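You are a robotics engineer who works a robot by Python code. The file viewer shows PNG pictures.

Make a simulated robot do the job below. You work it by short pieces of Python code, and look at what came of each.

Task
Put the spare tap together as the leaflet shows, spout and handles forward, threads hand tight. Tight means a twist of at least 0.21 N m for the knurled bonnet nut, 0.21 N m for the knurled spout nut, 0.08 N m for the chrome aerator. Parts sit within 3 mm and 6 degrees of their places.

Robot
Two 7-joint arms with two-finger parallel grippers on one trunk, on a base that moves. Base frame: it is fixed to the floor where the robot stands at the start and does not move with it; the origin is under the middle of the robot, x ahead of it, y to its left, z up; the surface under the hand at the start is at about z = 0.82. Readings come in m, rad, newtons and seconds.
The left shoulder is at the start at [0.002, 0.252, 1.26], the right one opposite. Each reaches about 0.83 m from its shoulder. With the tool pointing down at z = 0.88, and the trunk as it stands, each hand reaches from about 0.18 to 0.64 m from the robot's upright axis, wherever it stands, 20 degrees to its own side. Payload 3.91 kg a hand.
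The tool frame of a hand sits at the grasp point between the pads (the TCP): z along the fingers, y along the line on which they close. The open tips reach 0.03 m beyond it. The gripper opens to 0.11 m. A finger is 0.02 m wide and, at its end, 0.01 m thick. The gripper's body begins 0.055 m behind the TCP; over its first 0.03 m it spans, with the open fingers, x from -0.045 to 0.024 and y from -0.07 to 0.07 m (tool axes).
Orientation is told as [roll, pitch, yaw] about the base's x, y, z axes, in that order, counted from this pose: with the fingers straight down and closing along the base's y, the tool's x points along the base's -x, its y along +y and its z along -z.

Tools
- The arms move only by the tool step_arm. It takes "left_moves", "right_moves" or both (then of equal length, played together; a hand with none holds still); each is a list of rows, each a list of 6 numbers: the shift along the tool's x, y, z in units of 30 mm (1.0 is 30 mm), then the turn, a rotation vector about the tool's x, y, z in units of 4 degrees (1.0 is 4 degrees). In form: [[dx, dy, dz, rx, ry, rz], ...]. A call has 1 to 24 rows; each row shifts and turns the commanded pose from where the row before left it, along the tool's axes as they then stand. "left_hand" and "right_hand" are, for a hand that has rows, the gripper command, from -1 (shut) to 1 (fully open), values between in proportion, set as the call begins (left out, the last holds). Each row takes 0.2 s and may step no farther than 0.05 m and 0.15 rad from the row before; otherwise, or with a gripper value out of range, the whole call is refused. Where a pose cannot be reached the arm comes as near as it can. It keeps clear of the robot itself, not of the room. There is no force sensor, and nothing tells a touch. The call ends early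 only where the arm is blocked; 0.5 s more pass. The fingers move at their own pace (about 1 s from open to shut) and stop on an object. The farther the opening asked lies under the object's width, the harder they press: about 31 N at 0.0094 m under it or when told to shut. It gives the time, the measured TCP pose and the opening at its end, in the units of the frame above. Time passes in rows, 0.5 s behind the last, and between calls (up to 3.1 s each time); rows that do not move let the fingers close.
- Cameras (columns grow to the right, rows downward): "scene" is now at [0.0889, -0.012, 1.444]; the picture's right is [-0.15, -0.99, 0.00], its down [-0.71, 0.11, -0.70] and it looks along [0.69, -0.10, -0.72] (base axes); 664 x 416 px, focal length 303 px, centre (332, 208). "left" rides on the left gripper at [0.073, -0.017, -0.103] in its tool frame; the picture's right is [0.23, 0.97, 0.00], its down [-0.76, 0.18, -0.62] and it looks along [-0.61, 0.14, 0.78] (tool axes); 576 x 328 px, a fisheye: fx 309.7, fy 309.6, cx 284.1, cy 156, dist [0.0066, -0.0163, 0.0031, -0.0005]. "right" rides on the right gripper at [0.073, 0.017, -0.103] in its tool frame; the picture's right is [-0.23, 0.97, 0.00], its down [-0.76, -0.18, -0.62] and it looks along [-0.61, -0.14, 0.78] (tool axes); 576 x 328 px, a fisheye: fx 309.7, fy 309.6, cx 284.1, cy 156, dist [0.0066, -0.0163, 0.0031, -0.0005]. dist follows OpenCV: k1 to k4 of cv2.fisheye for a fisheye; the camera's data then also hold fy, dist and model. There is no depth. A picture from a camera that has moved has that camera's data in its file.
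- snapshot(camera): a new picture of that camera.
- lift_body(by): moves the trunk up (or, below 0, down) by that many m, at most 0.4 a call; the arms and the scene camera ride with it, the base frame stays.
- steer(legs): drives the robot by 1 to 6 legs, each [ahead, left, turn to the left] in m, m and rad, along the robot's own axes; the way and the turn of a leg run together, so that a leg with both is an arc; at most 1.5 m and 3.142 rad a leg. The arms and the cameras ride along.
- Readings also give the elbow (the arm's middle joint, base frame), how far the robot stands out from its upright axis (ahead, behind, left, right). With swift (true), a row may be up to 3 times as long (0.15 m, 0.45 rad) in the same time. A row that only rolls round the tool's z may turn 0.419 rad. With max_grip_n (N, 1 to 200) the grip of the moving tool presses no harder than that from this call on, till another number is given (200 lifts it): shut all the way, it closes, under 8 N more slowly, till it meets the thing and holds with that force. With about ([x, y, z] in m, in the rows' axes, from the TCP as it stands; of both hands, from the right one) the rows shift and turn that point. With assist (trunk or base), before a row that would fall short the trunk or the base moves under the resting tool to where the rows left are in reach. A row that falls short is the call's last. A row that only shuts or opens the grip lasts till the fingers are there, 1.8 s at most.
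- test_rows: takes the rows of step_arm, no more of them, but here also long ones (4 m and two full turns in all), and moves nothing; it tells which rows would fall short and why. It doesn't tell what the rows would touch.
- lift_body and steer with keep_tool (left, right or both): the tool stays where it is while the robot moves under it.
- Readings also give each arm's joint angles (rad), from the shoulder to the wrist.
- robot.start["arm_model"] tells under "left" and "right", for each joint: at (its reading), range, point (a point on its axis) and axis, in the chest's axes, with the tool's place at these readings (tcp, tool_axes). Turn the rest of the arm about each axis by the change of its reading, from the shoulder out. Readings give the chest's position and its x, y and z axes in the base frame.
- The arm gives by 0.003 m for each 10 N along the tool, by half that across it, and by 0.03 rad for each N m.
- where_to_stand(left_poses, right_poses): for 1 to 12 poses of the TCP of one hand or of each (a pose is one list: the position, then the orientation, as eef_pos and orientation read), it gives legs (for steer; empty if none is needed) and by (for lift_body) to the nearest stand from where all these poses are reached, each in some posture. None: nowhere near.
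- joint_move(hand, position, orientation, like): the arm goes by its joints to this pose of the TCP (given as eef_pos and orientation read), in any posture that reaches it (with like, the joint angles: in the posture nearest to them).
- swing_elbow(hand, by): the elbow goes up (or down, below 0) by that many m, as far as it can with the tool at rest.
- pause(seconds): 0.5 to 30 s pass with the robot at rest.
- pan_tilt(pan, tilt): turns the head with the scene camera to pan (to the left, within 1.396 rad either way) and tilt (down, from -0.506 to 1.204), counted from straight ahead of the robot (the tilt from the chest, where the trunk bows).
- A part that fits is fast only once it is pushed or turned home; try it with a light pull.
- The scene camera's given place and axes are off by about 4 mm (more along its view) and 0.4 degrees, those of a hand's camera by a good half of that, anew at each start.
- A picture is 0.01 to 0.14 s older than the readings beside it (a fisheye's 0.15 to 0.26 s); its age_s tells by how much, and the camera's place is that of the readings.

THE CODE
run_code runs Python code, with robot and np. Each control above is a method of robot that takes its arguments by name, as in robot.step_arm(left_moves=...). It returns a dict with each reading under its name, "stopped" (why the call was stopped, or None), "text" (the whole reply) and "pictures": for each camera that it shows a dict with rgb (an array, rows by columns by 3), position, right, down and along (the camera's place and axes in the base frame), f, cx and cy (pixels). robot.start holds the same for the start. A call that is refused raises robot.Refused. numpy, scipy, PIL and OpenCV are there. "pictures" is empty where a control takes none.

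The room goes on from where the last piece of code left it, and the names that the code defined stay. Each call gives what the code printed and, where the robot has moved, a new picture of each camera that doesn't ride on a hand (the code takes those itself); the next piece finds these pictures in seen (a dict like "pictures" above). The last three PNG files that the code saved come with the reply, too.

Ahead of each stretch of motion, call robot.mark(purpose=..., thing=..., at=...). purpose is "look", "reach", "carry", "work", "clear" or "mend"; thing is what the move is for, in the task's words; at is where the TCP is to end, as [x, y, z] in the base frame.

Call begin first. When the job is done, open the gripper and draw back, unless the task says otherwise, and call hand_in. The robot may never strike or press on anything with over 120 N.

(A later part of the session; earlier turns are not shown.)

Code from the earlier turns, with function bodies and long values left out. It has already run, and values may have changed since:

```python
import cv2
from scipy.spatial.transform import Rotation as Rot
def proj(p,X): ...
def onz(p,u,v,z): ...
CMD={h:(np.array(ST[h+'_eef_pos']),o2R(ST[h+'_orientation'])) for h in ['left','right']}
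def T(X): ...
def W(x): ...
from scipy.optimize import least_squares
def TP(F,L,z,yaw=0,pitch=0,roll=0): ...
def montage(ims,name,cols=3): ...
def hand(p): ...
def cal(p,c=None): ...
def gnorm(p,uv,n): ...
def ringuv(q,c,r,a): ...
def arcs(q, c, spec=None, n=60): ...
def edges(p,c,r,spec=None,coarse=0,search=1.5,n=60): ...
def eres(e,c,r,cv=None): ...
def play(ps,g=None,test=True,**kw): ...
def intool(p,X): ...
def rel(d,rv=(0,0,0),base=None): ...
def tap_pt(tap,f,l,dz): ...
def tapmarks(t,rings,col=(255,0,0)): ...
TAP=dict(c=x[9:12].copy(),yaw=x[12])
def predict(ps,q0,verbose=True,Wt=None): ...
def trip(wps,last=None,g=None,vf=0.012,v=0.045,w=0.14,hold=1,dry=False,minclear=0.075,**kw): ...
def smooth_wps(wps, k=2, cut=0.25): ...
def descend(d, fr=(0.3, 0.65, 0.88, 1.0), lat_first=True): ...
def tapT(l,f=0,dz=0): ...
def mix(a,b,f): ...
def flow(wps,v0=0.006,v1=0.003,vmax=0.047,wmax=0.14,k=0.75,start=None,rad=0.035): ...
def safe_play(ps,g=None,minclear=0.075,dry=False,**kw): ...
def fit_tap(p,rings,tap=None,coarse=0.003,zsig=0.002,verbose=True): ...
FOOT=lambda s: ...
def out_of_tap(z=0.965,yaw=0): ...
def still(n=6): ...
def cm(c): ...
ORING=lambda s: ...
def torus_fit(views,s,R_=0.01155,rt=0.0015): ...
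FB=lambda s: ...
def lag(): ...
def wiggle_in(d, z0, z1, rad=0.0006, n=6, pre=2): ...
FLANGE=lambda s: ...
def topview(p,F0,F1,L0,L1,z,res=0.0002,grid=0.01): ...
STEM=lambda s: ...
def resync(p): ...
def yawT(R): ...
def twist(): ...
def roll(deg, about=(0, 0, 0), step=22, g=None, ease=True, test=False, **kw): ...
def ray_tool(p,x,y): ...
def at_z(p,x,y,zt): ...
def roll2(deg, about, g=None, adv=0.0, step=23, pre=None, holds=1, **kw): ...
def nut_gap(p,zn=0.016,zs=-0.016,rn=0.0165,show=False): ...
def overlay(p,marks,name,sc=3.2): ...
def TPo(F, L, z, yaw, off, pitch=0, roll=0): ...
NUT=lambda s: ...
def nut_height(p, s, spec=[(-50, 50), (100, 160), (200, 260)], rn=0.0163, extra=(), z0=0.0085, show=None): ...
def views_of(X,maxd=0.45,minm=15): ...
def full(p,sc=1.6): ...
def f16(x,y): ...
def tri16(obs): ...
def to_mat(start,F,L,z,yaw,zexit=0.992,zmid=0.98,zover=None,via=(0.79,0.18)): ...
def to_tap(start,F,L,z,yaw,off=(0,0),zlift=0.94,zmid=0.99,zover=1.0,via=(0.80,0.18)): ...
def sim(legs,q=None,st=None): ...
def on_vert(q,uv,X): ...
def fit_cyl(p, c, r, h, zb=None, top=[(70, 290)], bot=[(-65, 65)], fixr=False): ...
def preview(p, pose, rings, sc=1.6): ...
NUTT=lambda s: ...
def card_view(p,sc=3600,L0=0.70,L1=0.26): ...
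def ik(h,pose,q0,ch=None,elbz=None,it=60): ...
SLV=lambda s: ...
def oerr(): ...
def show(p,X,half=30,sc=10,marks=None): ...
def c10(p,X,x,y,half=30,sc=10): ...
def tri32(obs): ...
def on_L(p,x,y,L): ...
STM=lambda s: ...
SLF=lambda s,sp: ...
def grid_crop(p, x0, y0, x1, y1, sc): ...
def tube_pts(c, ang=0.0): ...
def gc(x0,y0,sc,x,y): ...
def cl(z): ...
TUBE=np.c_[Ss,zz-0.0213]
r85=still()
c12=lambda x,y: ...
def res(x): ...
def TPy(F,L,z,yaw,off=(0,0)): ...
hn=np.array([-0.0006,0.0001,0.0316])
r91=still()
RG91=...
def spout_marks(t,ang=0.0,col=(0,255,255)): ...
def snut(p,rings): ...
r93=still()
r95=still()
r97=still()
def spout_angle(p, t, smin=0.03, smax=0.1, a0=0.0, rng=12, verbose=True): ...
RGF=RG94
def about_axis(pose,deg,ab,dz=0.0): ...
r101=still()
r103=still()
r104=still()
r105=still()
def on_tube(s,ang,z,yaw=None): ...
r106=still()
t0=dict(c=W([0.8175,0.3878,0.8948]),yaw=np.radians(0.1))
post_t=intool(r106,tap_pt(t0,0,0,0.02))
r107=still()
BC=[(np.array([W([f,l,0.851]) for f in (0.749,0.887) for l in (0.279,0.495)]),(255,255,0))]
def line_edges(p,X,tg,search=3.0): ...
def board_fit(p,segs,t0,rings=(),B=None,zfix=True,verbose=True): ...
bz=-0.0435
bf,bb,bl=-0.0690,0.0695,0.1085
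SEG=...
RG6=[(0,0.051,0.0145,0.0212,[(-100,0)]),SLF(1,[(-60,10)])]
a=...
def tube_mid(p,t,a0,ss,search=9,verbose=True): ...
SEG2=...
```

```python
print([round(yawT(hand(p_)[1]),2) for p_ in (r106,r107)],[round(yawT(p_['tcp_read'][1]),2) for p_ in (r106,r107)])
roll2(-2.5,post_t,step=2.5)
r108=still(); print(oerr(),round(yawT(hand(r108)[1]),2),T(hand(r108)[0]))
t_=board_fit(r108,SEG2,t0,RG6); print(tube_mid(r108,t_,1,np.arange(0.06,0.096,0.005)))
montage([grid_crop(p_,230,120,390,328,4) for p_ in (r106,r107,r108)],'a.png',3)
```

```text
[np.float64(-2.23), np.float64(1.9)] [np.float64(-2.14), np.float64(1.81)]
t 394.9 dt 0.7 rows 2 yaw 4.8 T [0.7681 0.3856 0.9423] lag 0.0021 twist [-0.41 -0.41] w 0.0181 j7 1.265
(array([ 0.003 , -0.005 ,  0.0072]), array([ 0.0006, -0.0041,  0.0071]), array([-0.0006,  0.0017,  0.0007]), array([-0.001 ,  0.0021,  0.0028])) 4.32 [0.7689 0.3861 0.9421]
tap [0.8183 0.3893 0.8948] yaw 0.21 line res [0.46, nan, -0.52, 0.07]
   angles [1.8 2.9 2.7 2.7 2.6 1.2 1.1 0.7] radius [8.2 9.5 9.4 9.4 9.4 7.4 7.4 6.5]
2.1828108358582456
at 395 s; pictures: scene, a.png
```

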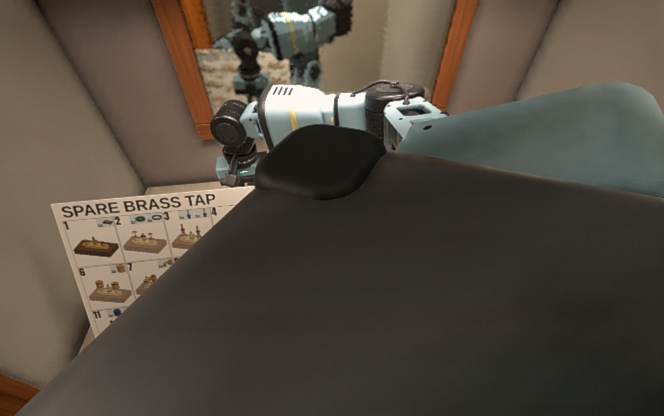

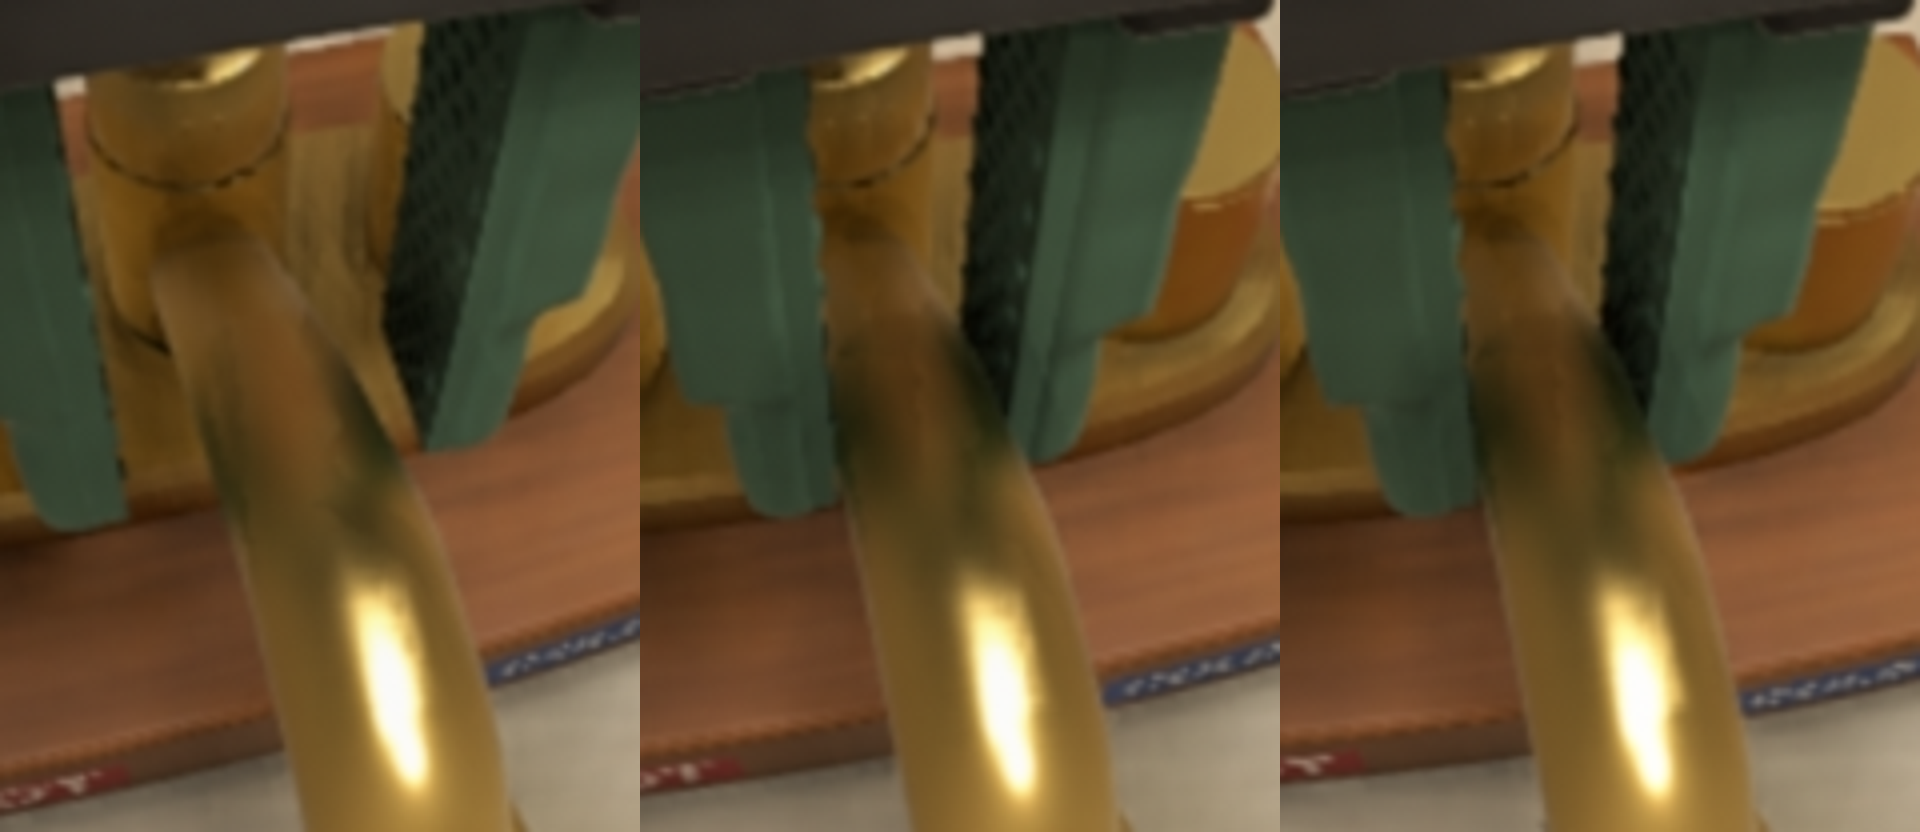

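```python
b=CMD['right']; c=T(b[0]); print(c)
tgt=TPo(0.8177+0.0004,0.3876-0.0008,0.9492,2,hn)
ps=[rel([0,0.0015,0])]+[mix(rel([0,0.0015,0]),tgt,f) for f in (0.12,0.4,0.72,0.92,1.0,1.0)]
robot.mark(purpose='reach',thing='knurled spout nut',at=[float(x) for x in tgt[0]])
safe_play(ps,g=0.035)
r109=still()
t1=fit_tap(r109,RGF,dict(c=TAP['c']+[0,0,0.0005],yaw=0.0),coarse=0.003,zsig=0.001); a=spout_angle(r109,t1,0.035,0.075,a0=1,rng=8); print(tube_mid(r109,t1,a,np.arange(0.035,0.07,0.005))); print(intool(r109,tap_pt(t1,0,0,0.019)),twist(),lag())
overlay(r109,tapmarks(t1,RGF)+spout_marks(t1,a),'a.png')
```

```text
[0.7697 0.3834 0.9408]
end q [ 1.24  1.03 -1.24  1.27  1.37 -1.44  1.13] elb [0.671 0.119 1.184] min clear 0.102 at row 0 max j2 1.09 min margin [1.73 1.43 1.31 1.03 1.49 0.56 1.75] err 0.0
rows 7
t 396.8 T [0.8171 0.3876 0.9492] w 0.0351 q [ 1.23  1.03 -1.23  1.26  1.38 -1.45  1.12] elbT [0.672 0.122 1.184]
tap T [0.8166 0.3867 0.8943] yaw 0.07 rms [(0.92, 11), (0.64, 23), (0.68, 20), (0.52, 19), (0.55, 9), (0.59, 15)]
spout angle 1.6 sides [1.4 1.8]
   angles [0.1 2.  1.6 1.7] radius [10.5  9.7  9.3  9.3]
1.6578194780074171
[ 0.0003 -0.0014  0.0335] [0.09 0.1 ] 0.0006579856204972367
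at 397 s; pictures: scene, a.png
```

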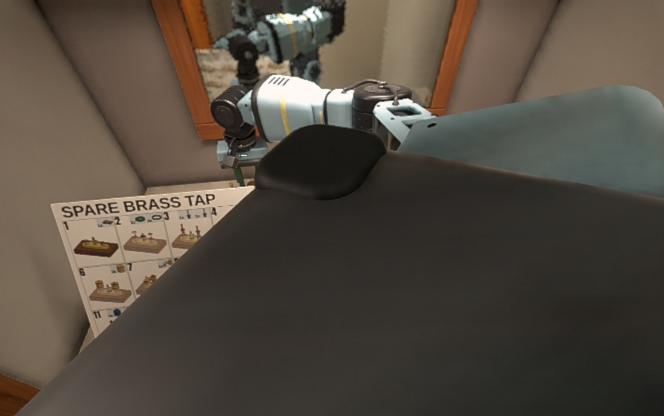

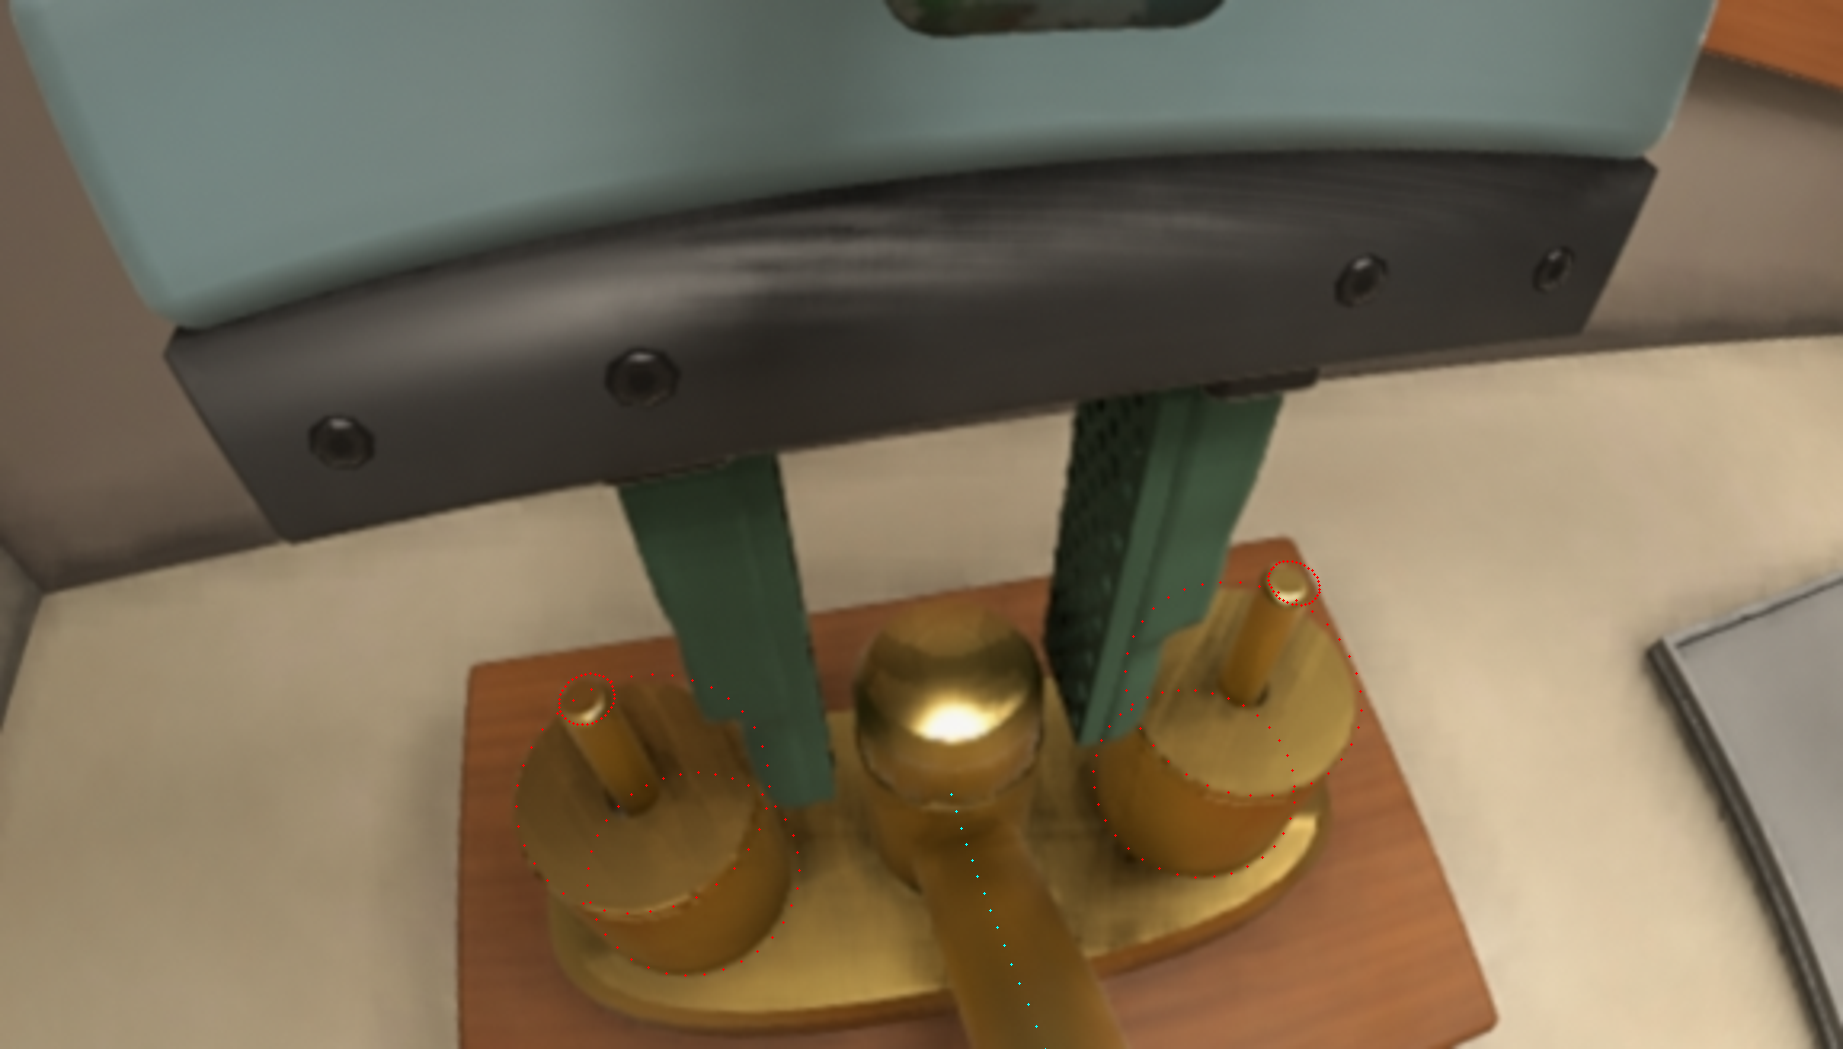

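```python
robot.mark(purpose='work',thing='knurled spout nut',at=[float(x) for x in CMD['right'][0]])
roll2(60,hn,g=0.0,pre=[0.0008,-0.0013,0],holds=3,max_grip_n=200)
r110=still(); print(twist())
RG58=[(0,0.051,0.0432,0.004,[(60,300)]),(0,0.051,0.0145,0.0212,[(80,280)]),(0,-0.051,0.0145,0.0212,[(-60,0)]),(0,0,-0.0213,0.0147,[(-60,20)])]
t1=fit_tap(r110,RG58,dict(c=TAP['c']+[0,0,0.0005],yaw=0.001),coarse=0.003,zsig=0.001); a=spout_angle(r110,t1,0.04,0.095,a0=0,rng=8)
overlay(r110,tapmarks(t1,RG58)+spout_marks(t1,a),'a.png')
```

```text
t 399.1 dt 1.8 rows 7 yaw -58.0 T [0.8169 0.3872 0.9494] lag 0.0004 twist [0.3  0.31] w 0.0271 j7 2.161
[0.03 0.04]
tap T [0.8177 0.3883 0.8955] yaw 0.06 rms [(0.49, 32), (0.52, 21), (0.07, 1), (0.86, 12)]
spout angle 2.8 sides [2.4 3. ]
at 400 s; pictures: scene, a.png
```

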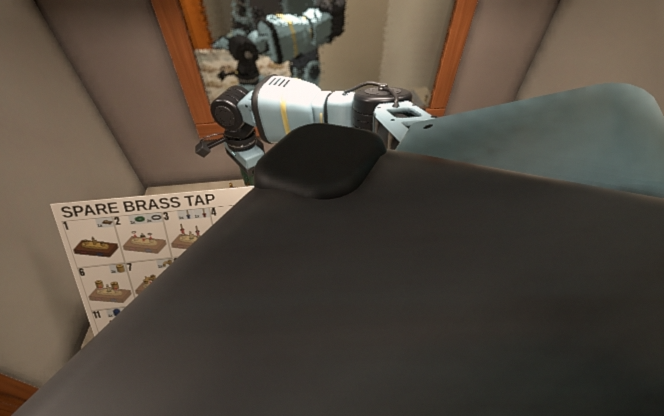

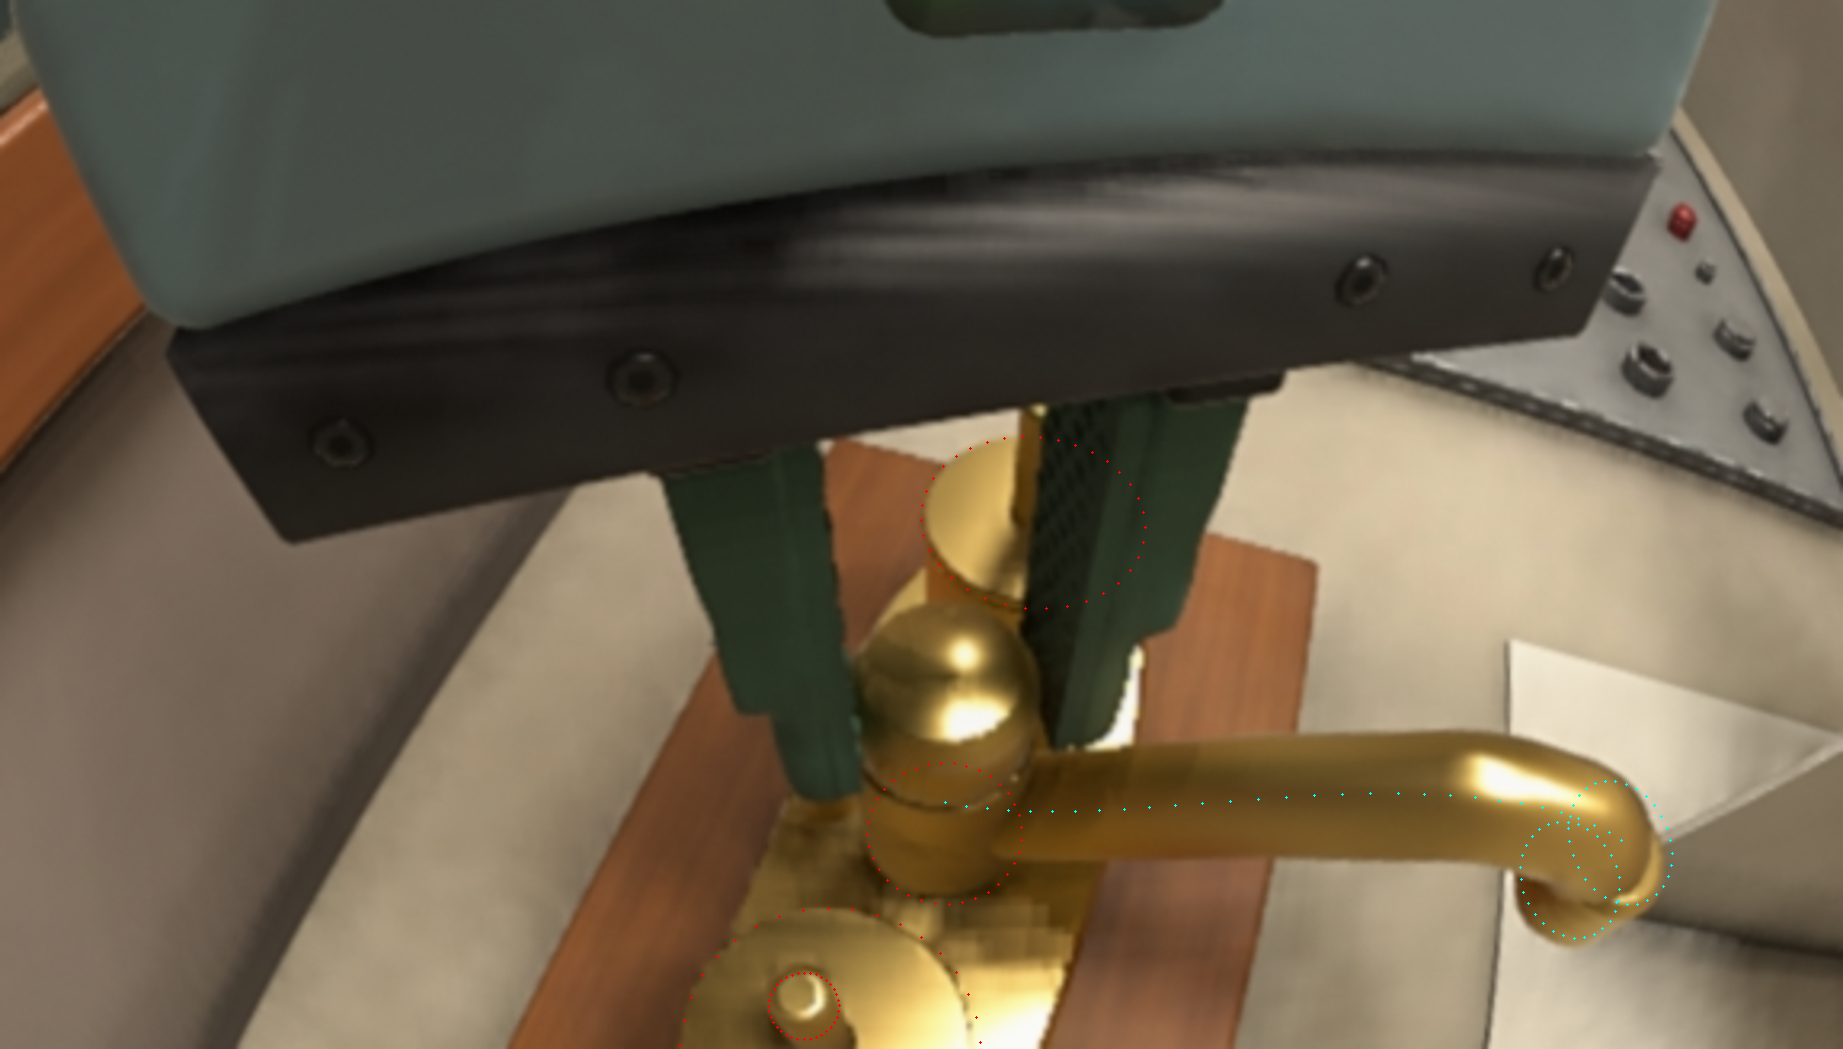

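```python
roll2(43,hn); ta=twist()
play([CMD['right']],g=0.035,test=False); print('spring-back',ta-twist())
r111=still(); print(twist())
for p_ in (r95,r97,r111):
    t1=snut(p_,RG91); a=spout_angle(p_,t1,0.055,0.095,a0=0,rng=8)
montage([grid_crop(p_,240,160,350,300,5) for p_ in (r95,r97,r111)],'b.png',3)
overlay(r111,tapmarks(t1,RG91)+spout_marks(t1,a),'a.png')
```

```text
t 400.5 dt 0.9 rows 3 yaw -101.0 T [0.8173 0.3844 0.9495] lag 0.001 twist [-0.05 -0.04] w 0.0269 j7 2.93
t 401.2 T [0.8164 0.385  0.9499] w 0.0347 q [ 1.19  1.03 -1.16  1.27  1.34 -1.47  2.93] elbT [0.665 0.118 1.179]
spring-back [0.07 0.14]
[-0.05 -0.05]
nut foot dz 0.0219 post in tool [-0.0004  0.0008  0.0342] tap [0.8184 0.3883 0.896 ]
spout angle 0.0 sides [0. 0.]
nut foot dz 0.0208 post in tool [0.0007 0.0008 0.0332] tap [0.819  0.3877 0.8961]
spout angle -0.4 sides [-0.6 -0.4]
nut foot dz 0.023 post in tool [0.0021 0.0022 0.0342] tap [0.8179 0.3872 0.8955]
spout angle 0.6 sides [ 0.4 -2.8]
at 402 s; pictures: scene, b.png, a.png
```

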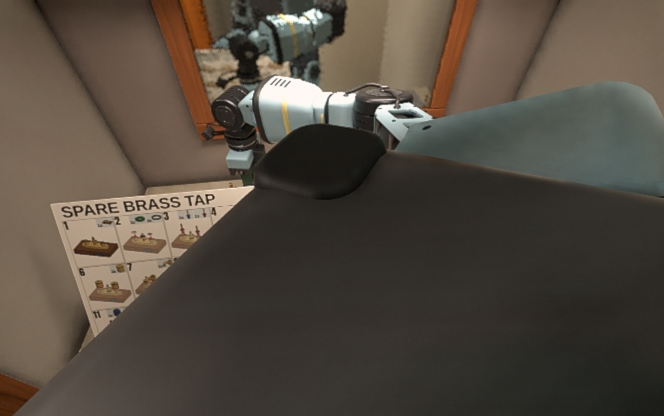

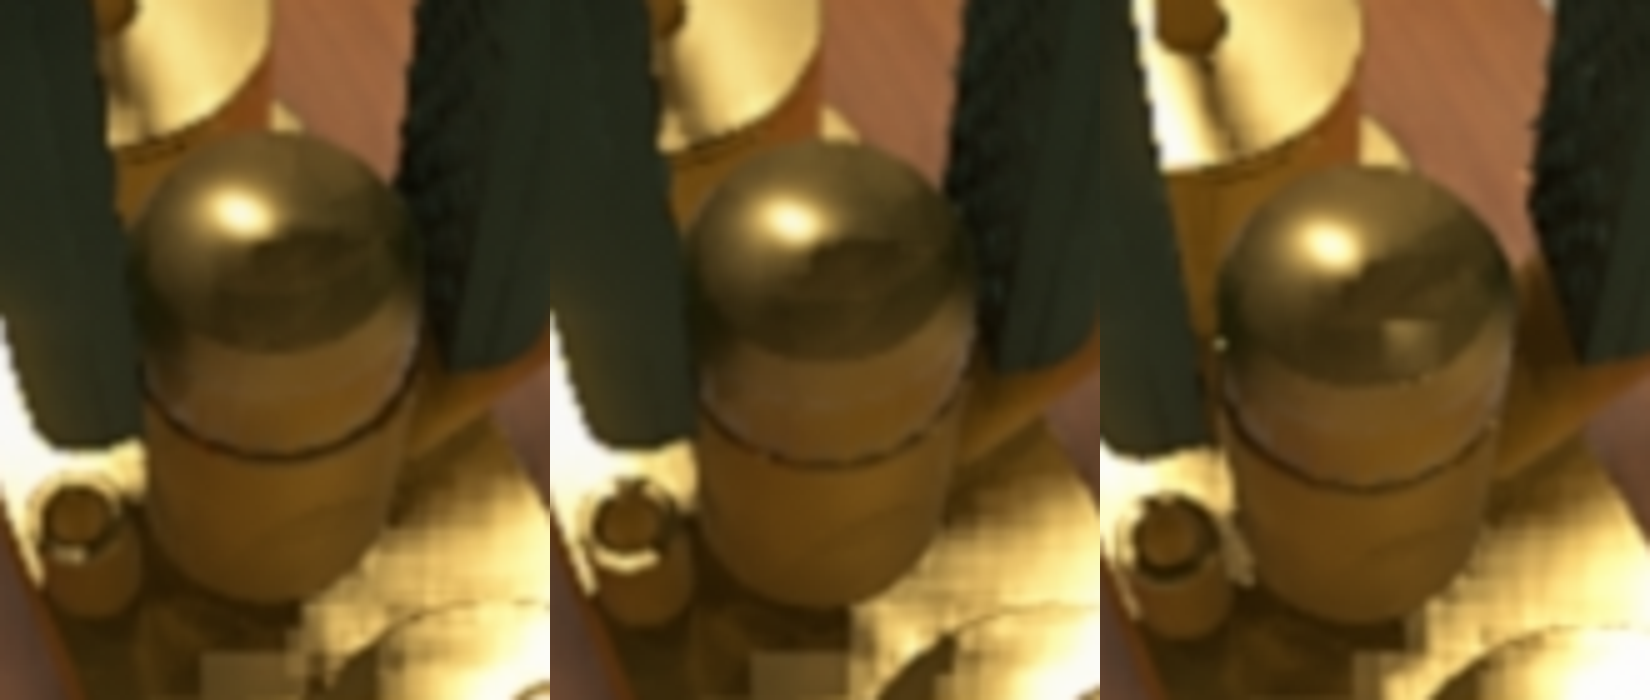

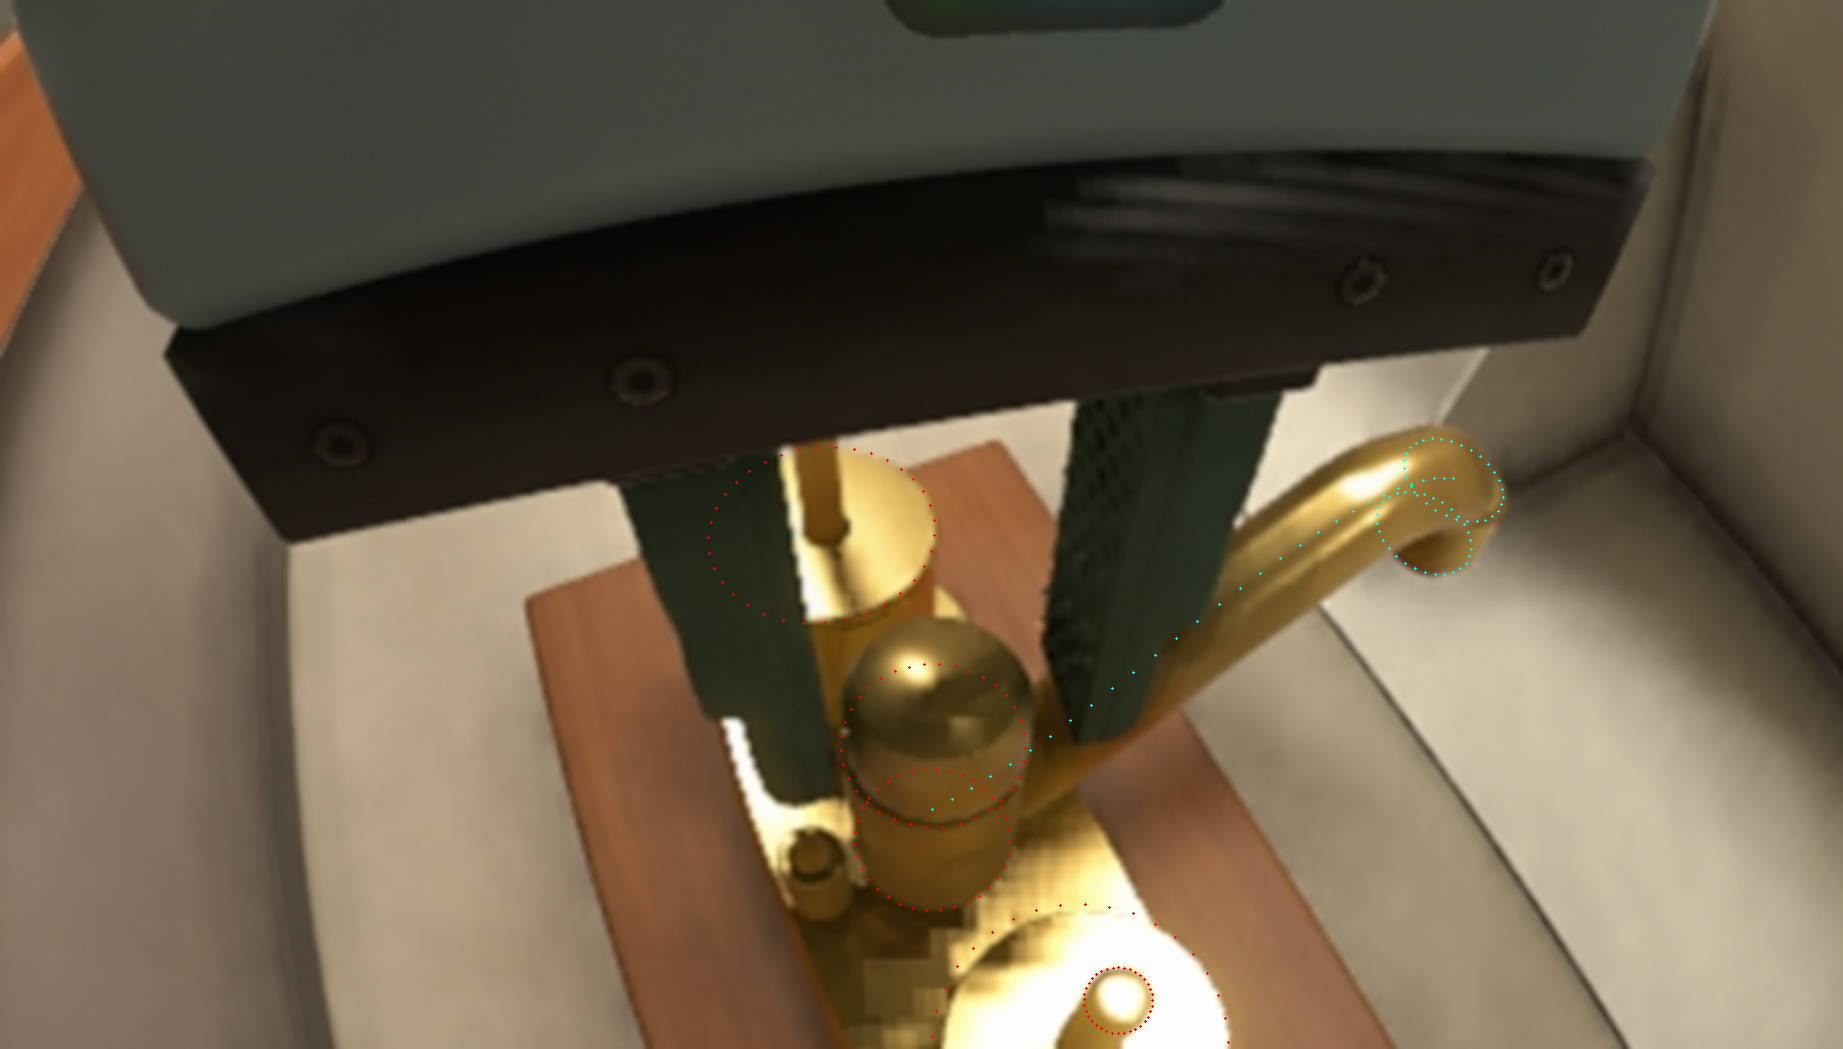

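```python
roll2(-148,hn,g=0.035,pre=[0.0012,0.0010,0],holds=1)
tw=[]
for k in range(4):
    if k==0: roll2(37,hn,g=0.0,holds=3,max_grip_n=200)
    else: roll2(37,hn)
    tw.append(twist().mean())
ta=twist(); play([CMD['right']],g=0.035,test=False); print('twists',tw,'spring-back',ta-twist())
r112=still(); print(twist())
t1=snut(r112,RG91); a=spout_angle(r112,t1,0.055,0.095,a0=0,rng=8)
montage([grid_crop(p_,240,160,350,300,5) for p_ in (r97,r111,r112)],'b.png',3)
overlay(r112,tapmarks(t1,RG91)+spout_marks(t1,a),'a.png')
```

```text
t 403.9 dt 2.2 rows 9 yaw 47.0 T [0.8159 0.3846 0.9503] lag 0.0012 twist [0.08 0.1 ] w 0.0347 j7 0.342
t 405.8 dt 1.9 rows 6 yaw 10.0 T [0.8176 0.3857 0.9506] lag 0.0009 twist [0.27 0.26] w 0.0268 j7 0.988
t 406.8 dt 1.0 rows 3 yaw -27.0 T [0.8188 0.3864 0.9503] lag 0.001 twist [0.29 0.35] w 0.0271 j7 1.623
t 407.8 dt 1.0 rows 3 yaw -64.0 T [0.8188 0.3866 0.9493] lag 0.0009 twist [0.02 0.  ] w 0.0269 j7 2.276
t 409.2 dt 1.4 rows 3 yaw -101.0 T [0.8185 0.3868 0.949 ] lag 0.0007 twist [-0.02 -0.02] w 0.0271 j7 2.925
t 410.5 T [0.8185 0.3866 0.9493] w 0.0351 q [ 1.2   1.02 -1.16  1.26  1.34 -1.48  2.92] elbT [0.671 0.118 1.178]
twists [np.float64(0.265), np.float64(0.31999999999999995), np.float64(0.01), np.float64(-0.02)] spring-back [0.   0.05]
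[-0.02 -0.07]
nut foot dz 0.0228 post in tool [0.0005 0.0007 0.0341] tap [0.8192 0.389  0.8966]
spout angle -3.4 sides [-3.8 -3.4]
at 411 s; pictures: scene, b.png, a.png
```

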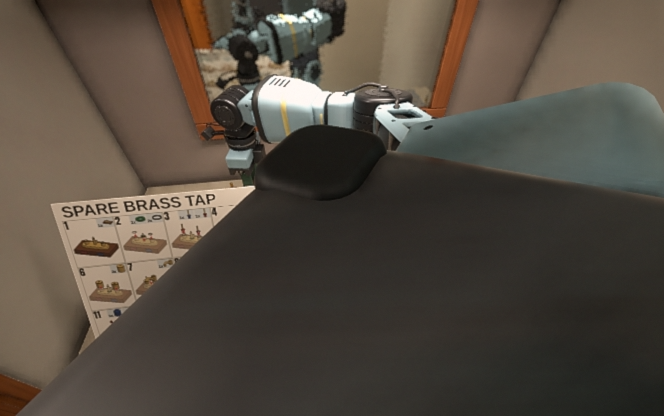

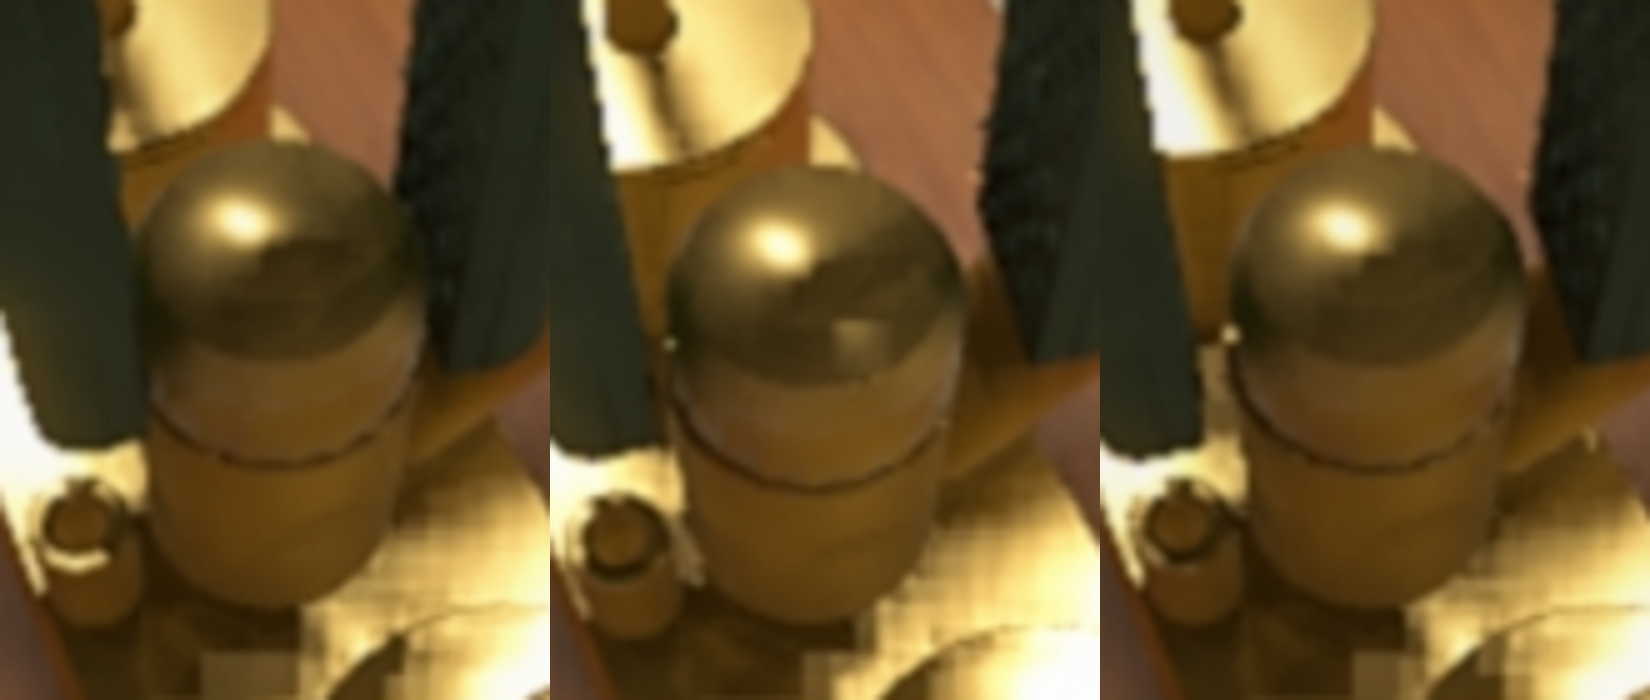

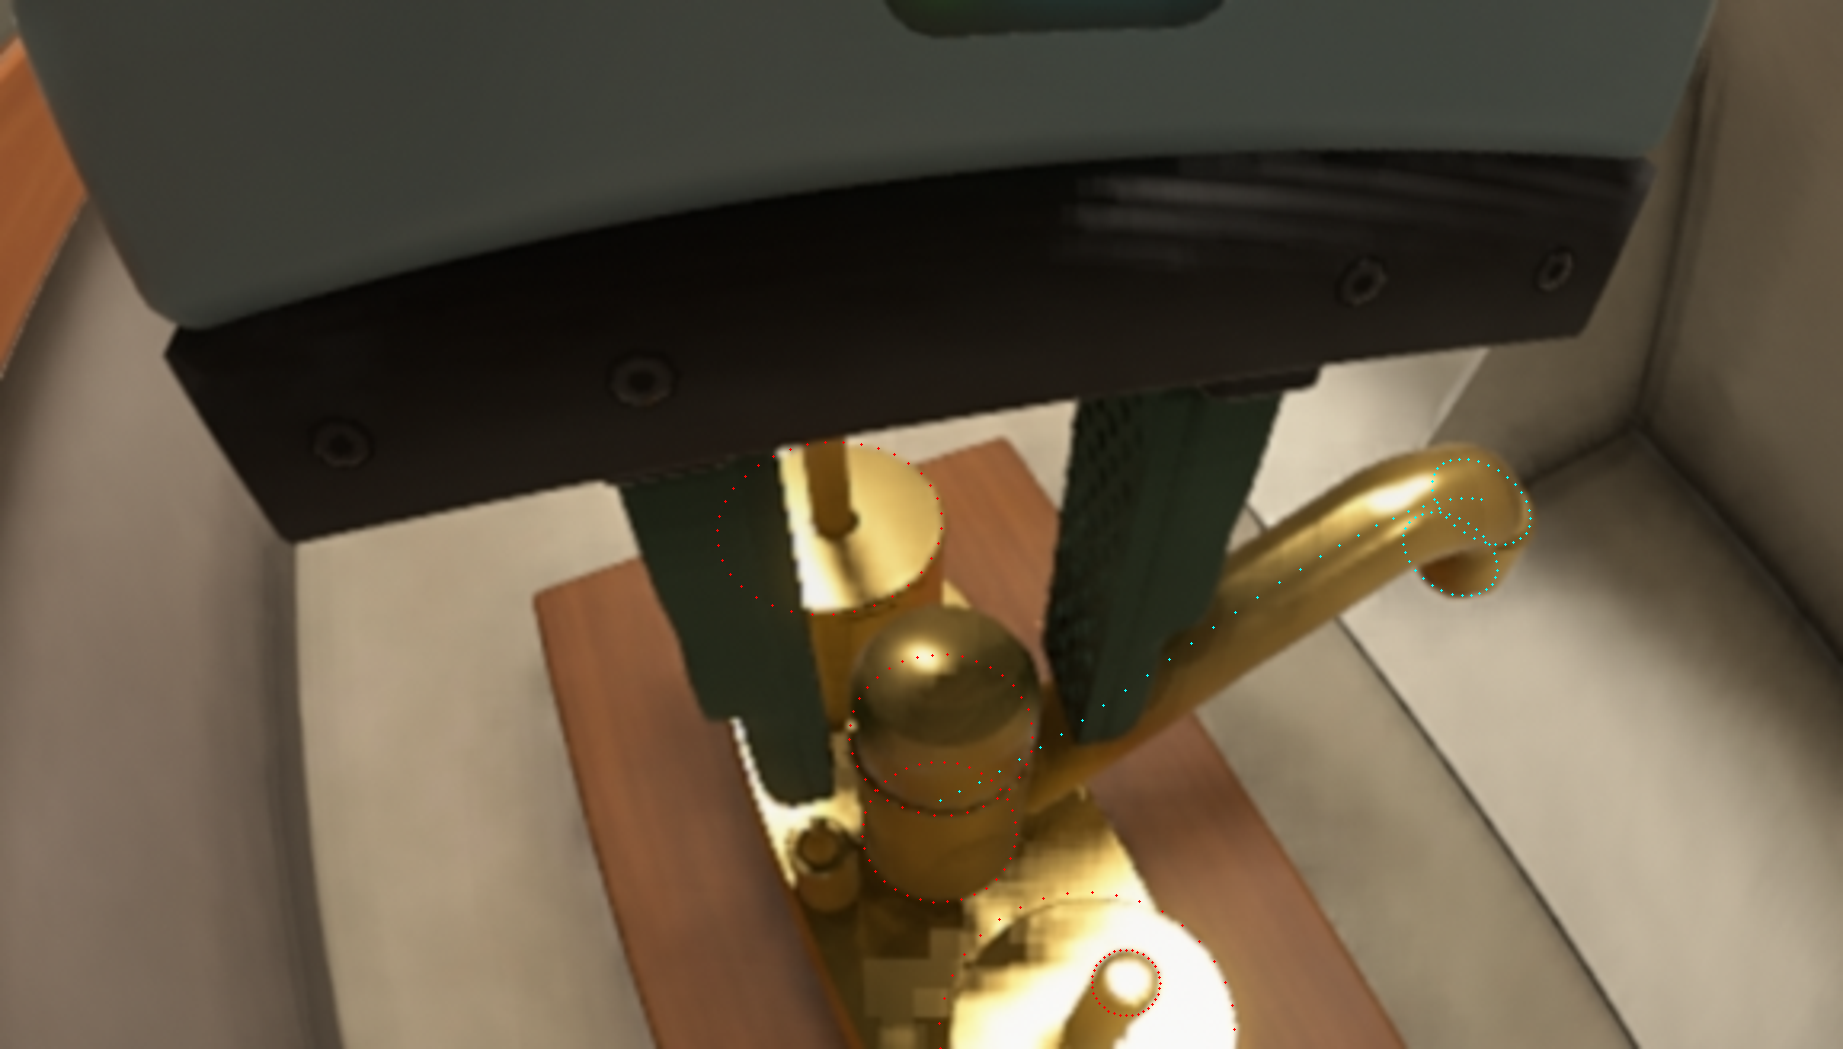

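```python
def track(pa_,pb_,uv,half=7,srch=6):
    A=pa_['rgbf'].astype(np.float32).mean(2); B=pb_['rgbf'].astype(np.float32).mean(2); k=5
    n=2*half+1; a=cv2.getRectSubPix(A,(n,n),(float(uv[0]),float(uv[1]))); m=n+2*srch
    b=cv2.getRectSubPix(B,(m,m),(float(uv[0]),float(uv[1])))
    a=cv2.resize(a,None,fx=k,fy=k,interpolation=cv2.INTER_CUBIC); b=cv2.resize(b,None,fx=k,fy=k,interpolation=cv2.INTER_CUBIC)
    S=cv2.matchTemplate(b,a,cv2.TM_CCOEFF_NORMED); j,i=np.unravel_index(S.argmax(),S.shape)
    if 0<i<S.shape[1]-1 and 0<j<S.shape[0]-1:
        di=0.5*(S[j,i-1]-S[j,i+1])/(S[j,i-1]-2*S[j,i]+S[j,i+1]); dj=0.5*(S[j-1,i]-S[j+1,i])/(S[j-1,i]-2*S[j,i]+S[j+1,i])
    else: di=dj=0
    return np.array([(i+di)/k-srch,(j+dj)/k-srch]),S.max()
ref=r97; q=cal(ref); t97=fit_tap(ref,RG91,dict(c=TAP['c']+[0,0,0.0008],yaw=0.0),coarse=0.003,zsig=0.001,verbose=False); zt=t97['c'][2]
full32=lambda x,y:(575.5-(x+0.5)/3.2,327.5-(y+0.5)/3.2)
feat=[((1128,982),zt+0.0435),((531,598),zt-0.0435),((1003,436),zt-0.0435),((820,850),zt-0.003),((1632,424),0.823),((1060,905),zt+0.0145),((940,898),zt-0.0213)]
X3=np.array([onz(q,*full32(*xy),z) for xy,z in feat]); UV=np.array([full32(*xy) for xy,z in feat])
def ring_off(p,qq,c,r,spec,search=3):
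    a=arcs(qq,c,spec,120); uv,nn=ringuv(qq,c,r,a); ds=np.arange(-search,search+.01,.05); g=gnorm(p,uv[:,None]+ds[None,:,None]*nn[:,None],nn[:,None]).mean(0)
    return ds[g.argmax()],uv,nn
for nm,p_ in (('r91',r91),('r93',r93),('r95',r95),('r97',r97),('r111',r111),('r112',r112)):
    D=[track(ref,p_,uv) for uv in UV]; obs=UV+np.array([d for d,s in D]); use=np.array([s>0.85 for d,s in D]); use[5:]&=False
    def cam(x):
        qq=dict(q); Rr=Rot.from_rotvec(x[3:]).as_matrix(); qq['position']=q['position']+x[:3]
        for k in ('right','down','along'): qq[k]=Rr@q[k]
        return qq
    so=least_squares(lambda x:np.r_[(proj(cam(x),X3)-obs)[use].ravel(),x[:3]/0.02,x[3:]/0.03],np.zeros(6),x_scale=0.001); qq=cam(so.x)
    out=[]
    for dz,rr,spec in ((0.0372,0.0118,[(-30,30)]),(0.0372,0.0118,[(150,210)]),(-0.0213,0.0147,[(-30,30)])):
        c_=tap_pt(t97,0,0,dz); d,uv,nn=ring_off(p_,qq,c_,rr,spec); uv2,_=ringuv(qq,c_+[0,0,0.001],rr,arcs(qq,c_,spec,120)); out.append(round(float(d/((uv2-uv)*nn).sum(1).mean()),2))
    print(nm,'used',use.sum(),'rms',round(float(np.sqrt(np.mean(so.fun[:-6]**2))),2),'mm: crease near, far edge, hub foot',out)
```

```text
r91 used 4 rms 0.23 mm: crease near, far edge, hub foot [3.01, 2.53, -0.1]
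r93 used 5 rms 0.12 mm: crease near, far edge, hub foot [2.42, 2.49, 0.31]
r95 used 4 rms 0.13 mm: crease near, far edge, hub foot [1.39, 1.17, 0.41]
r97 used 5 rms 0.01 mm: crease near, far edge, hub foot [0.1, 0.04, 0.61]
r111 used 4 rms 0.29 mm: crease near, far edge, hub foot [-0.36, -0.72, 0.32]
r112 used 4 rms 0.12 mm: crease near, far edge, hub foot [-0.49, -0.71, 0.31]
at 411 s; pictures: none, as the robot has not moved
```

```python
robot.mark(purpose='mend',thing='spout',at=[float(x) for x in W([0.7675,0.3905,0.941])])
roll2(-97.6,hn)
c=T(CMD['right'][0]); print(c,yawT(CMD['right'][1]),oerr())
pcx=(0.8188,0.3868)
def on_tube(s,ang,z,yaw=None):
    a=np.radians(ang); return TP(pcx[0]-s*np.cos(a),pcx[1]-s*np.sin(a),z,ang if yaw is None else yaw)
ps=[on_tube(s,-3.4,z) for s,z in ((0.006,0.948),(0.022,0.945),(0.04,0.942),(0.05,0.9408),(0.05,0.9408))]
safe_play(ps)
r113=still(); print(oerr(),intool(r113,tap_pt(t0,0,0,0.02)))
montage([grid_crop(p_,230,120,390,328,4) for p_ in (r106,r113)],'a.png',3)
```

```text
t 412.6 dt 1.6 rows 6 yaw -3.4 T [0.8174 0.3857 0.9482] lag 0.0001 twist [0.03 0.02] w 0.0351 j7 1.22
[0.818  0.3864 0.9492] -3.400000000000001 (array([ 0.002 ,  0.005 , -0.0009]), array([ 0.0016,  0.0052, -0.0006]), array([-0.0006, -0.0007, -0.001 ]), array([ 0.0001, -0.0031,  0.0012]))
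end q [ 1.18  1.07 -1.23  1.47  1.35 -1.43  1.39] elb [0.669 0.102 1.179] min clear 0.1 at row 3 max j2 1.07 min margin [1.74 1.43 1.33 1.04 1.5  0.56 1.61] err 0.0
rows 5
t 413.8 T [0.7686 0.3898 0.9413] w 0.0351 q [ 1.18  1.08 -1.22  1.48  1.35 -1.44  1.39] elbT [0.67  0.099 1.18 ]
(array([0.001 , 0.004 , 0.0041]), array([0.0014, 0.0059, 0.0039]), array([-0.0002, -0.    ,  0.0005]), array([ 0.0005, -0.0018,  0.002 ])) [-0.0487  0.0013  0.0258]
at 414 s; pictures: scene, a.png
```

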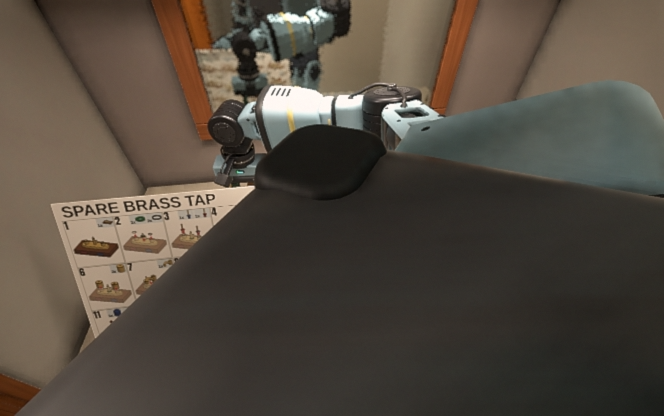

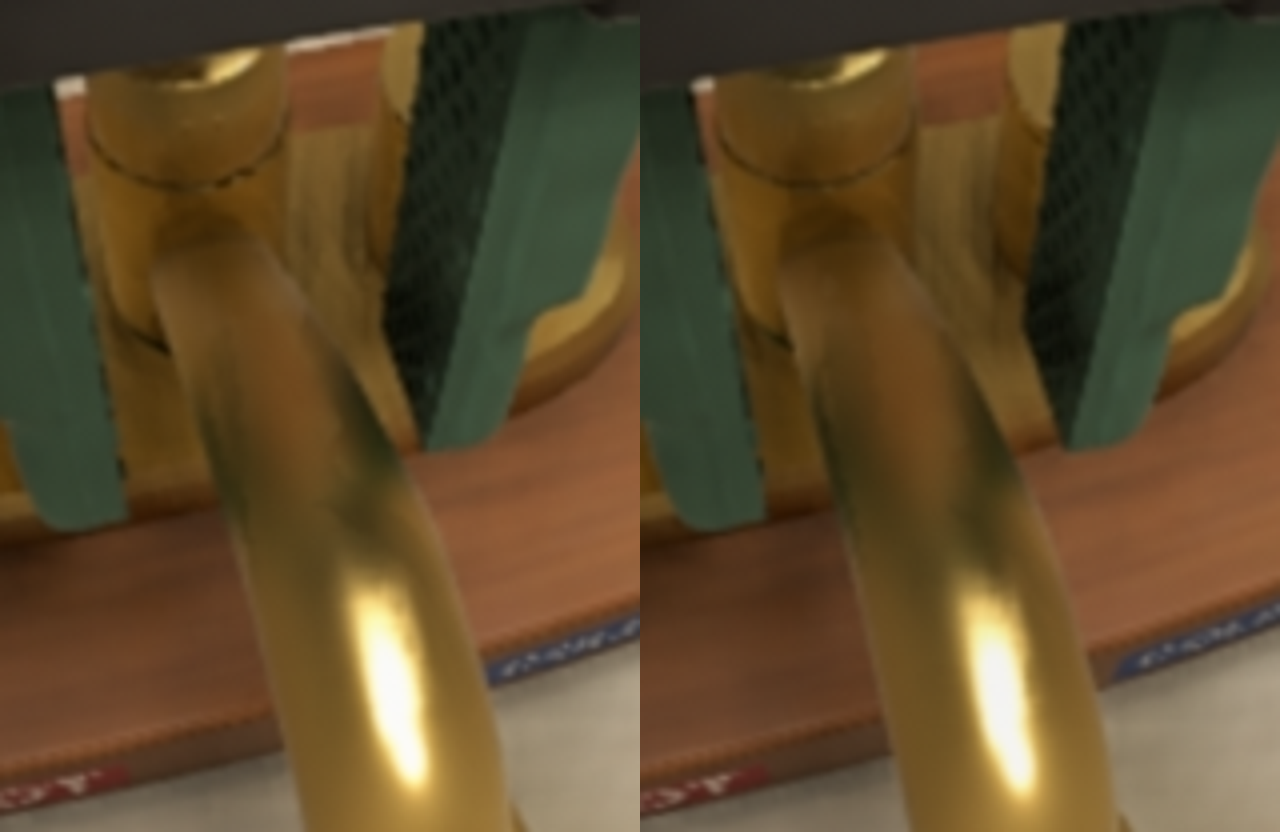

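```python
roll2(-7.4,[-0.0487,-0.0003,0.026],g=0.0,pre=[0,0.0016,0],holds=3,max_grip_n=12,step=2.5)
r114=still(); print(oerr(),round(yawT(hand(r114)[1]),2),T(hand(r114)[0]))
for p_ in (r107,r108,r114):
    t_=board_fit(p_,SEG2,t0,RG6); print(tube_mid(p_,t_,1,np.arange(0.065,0.081,0.005)))
montage([grid_crop(p_,230,120,390,328,4) for p_ in (r107,r108,r114)],'a.png',3)
```

```text
t 416.2 dt 1.9 rows 7 yaw 4.0 T [0.7669 0.3896 0.9422] lag 0.001 twist [-0.04 -0.02] w 0.0199 j7 1.271
(array([-0.005 , -0.    ,  0.0012]), array([-0.0061, -0.0007, -0.001 ]), array([-0.0016,  0.0033,  0.0014]), array([-0.0019,  0.0032,  0.0014])) 4.05 [0.7664 0.3873 0.9406]
tap [0.819  0.3893 0.8948] yaw 0.39 line res [0.33, nan, 0.09, 0.12]
   angles [0.9 1.  1.  0.6] radius [ 9.5 10.  10.   9.6]
0.9532533603422029
tap [0.8183 0.3893 0.8948] yaw 0.21 line res [0.46, nan, -0.52, 0.07]
   angles [2.9 2.7 2.7 2.6] radius [9.5 9.4 9.4 9.4]
2.6932521367916458
tap [0.8167 0.3873 0.8948] yaw 0.28 line res [0.23, -1.52, -0.55, -0.22]
   angles [-0.3 -0.7 -0.7  1.1] radius [10.1  9.3  9.4  6.1]
-0.49336093834268757
at 417 s; pictures: scene, a.png
```

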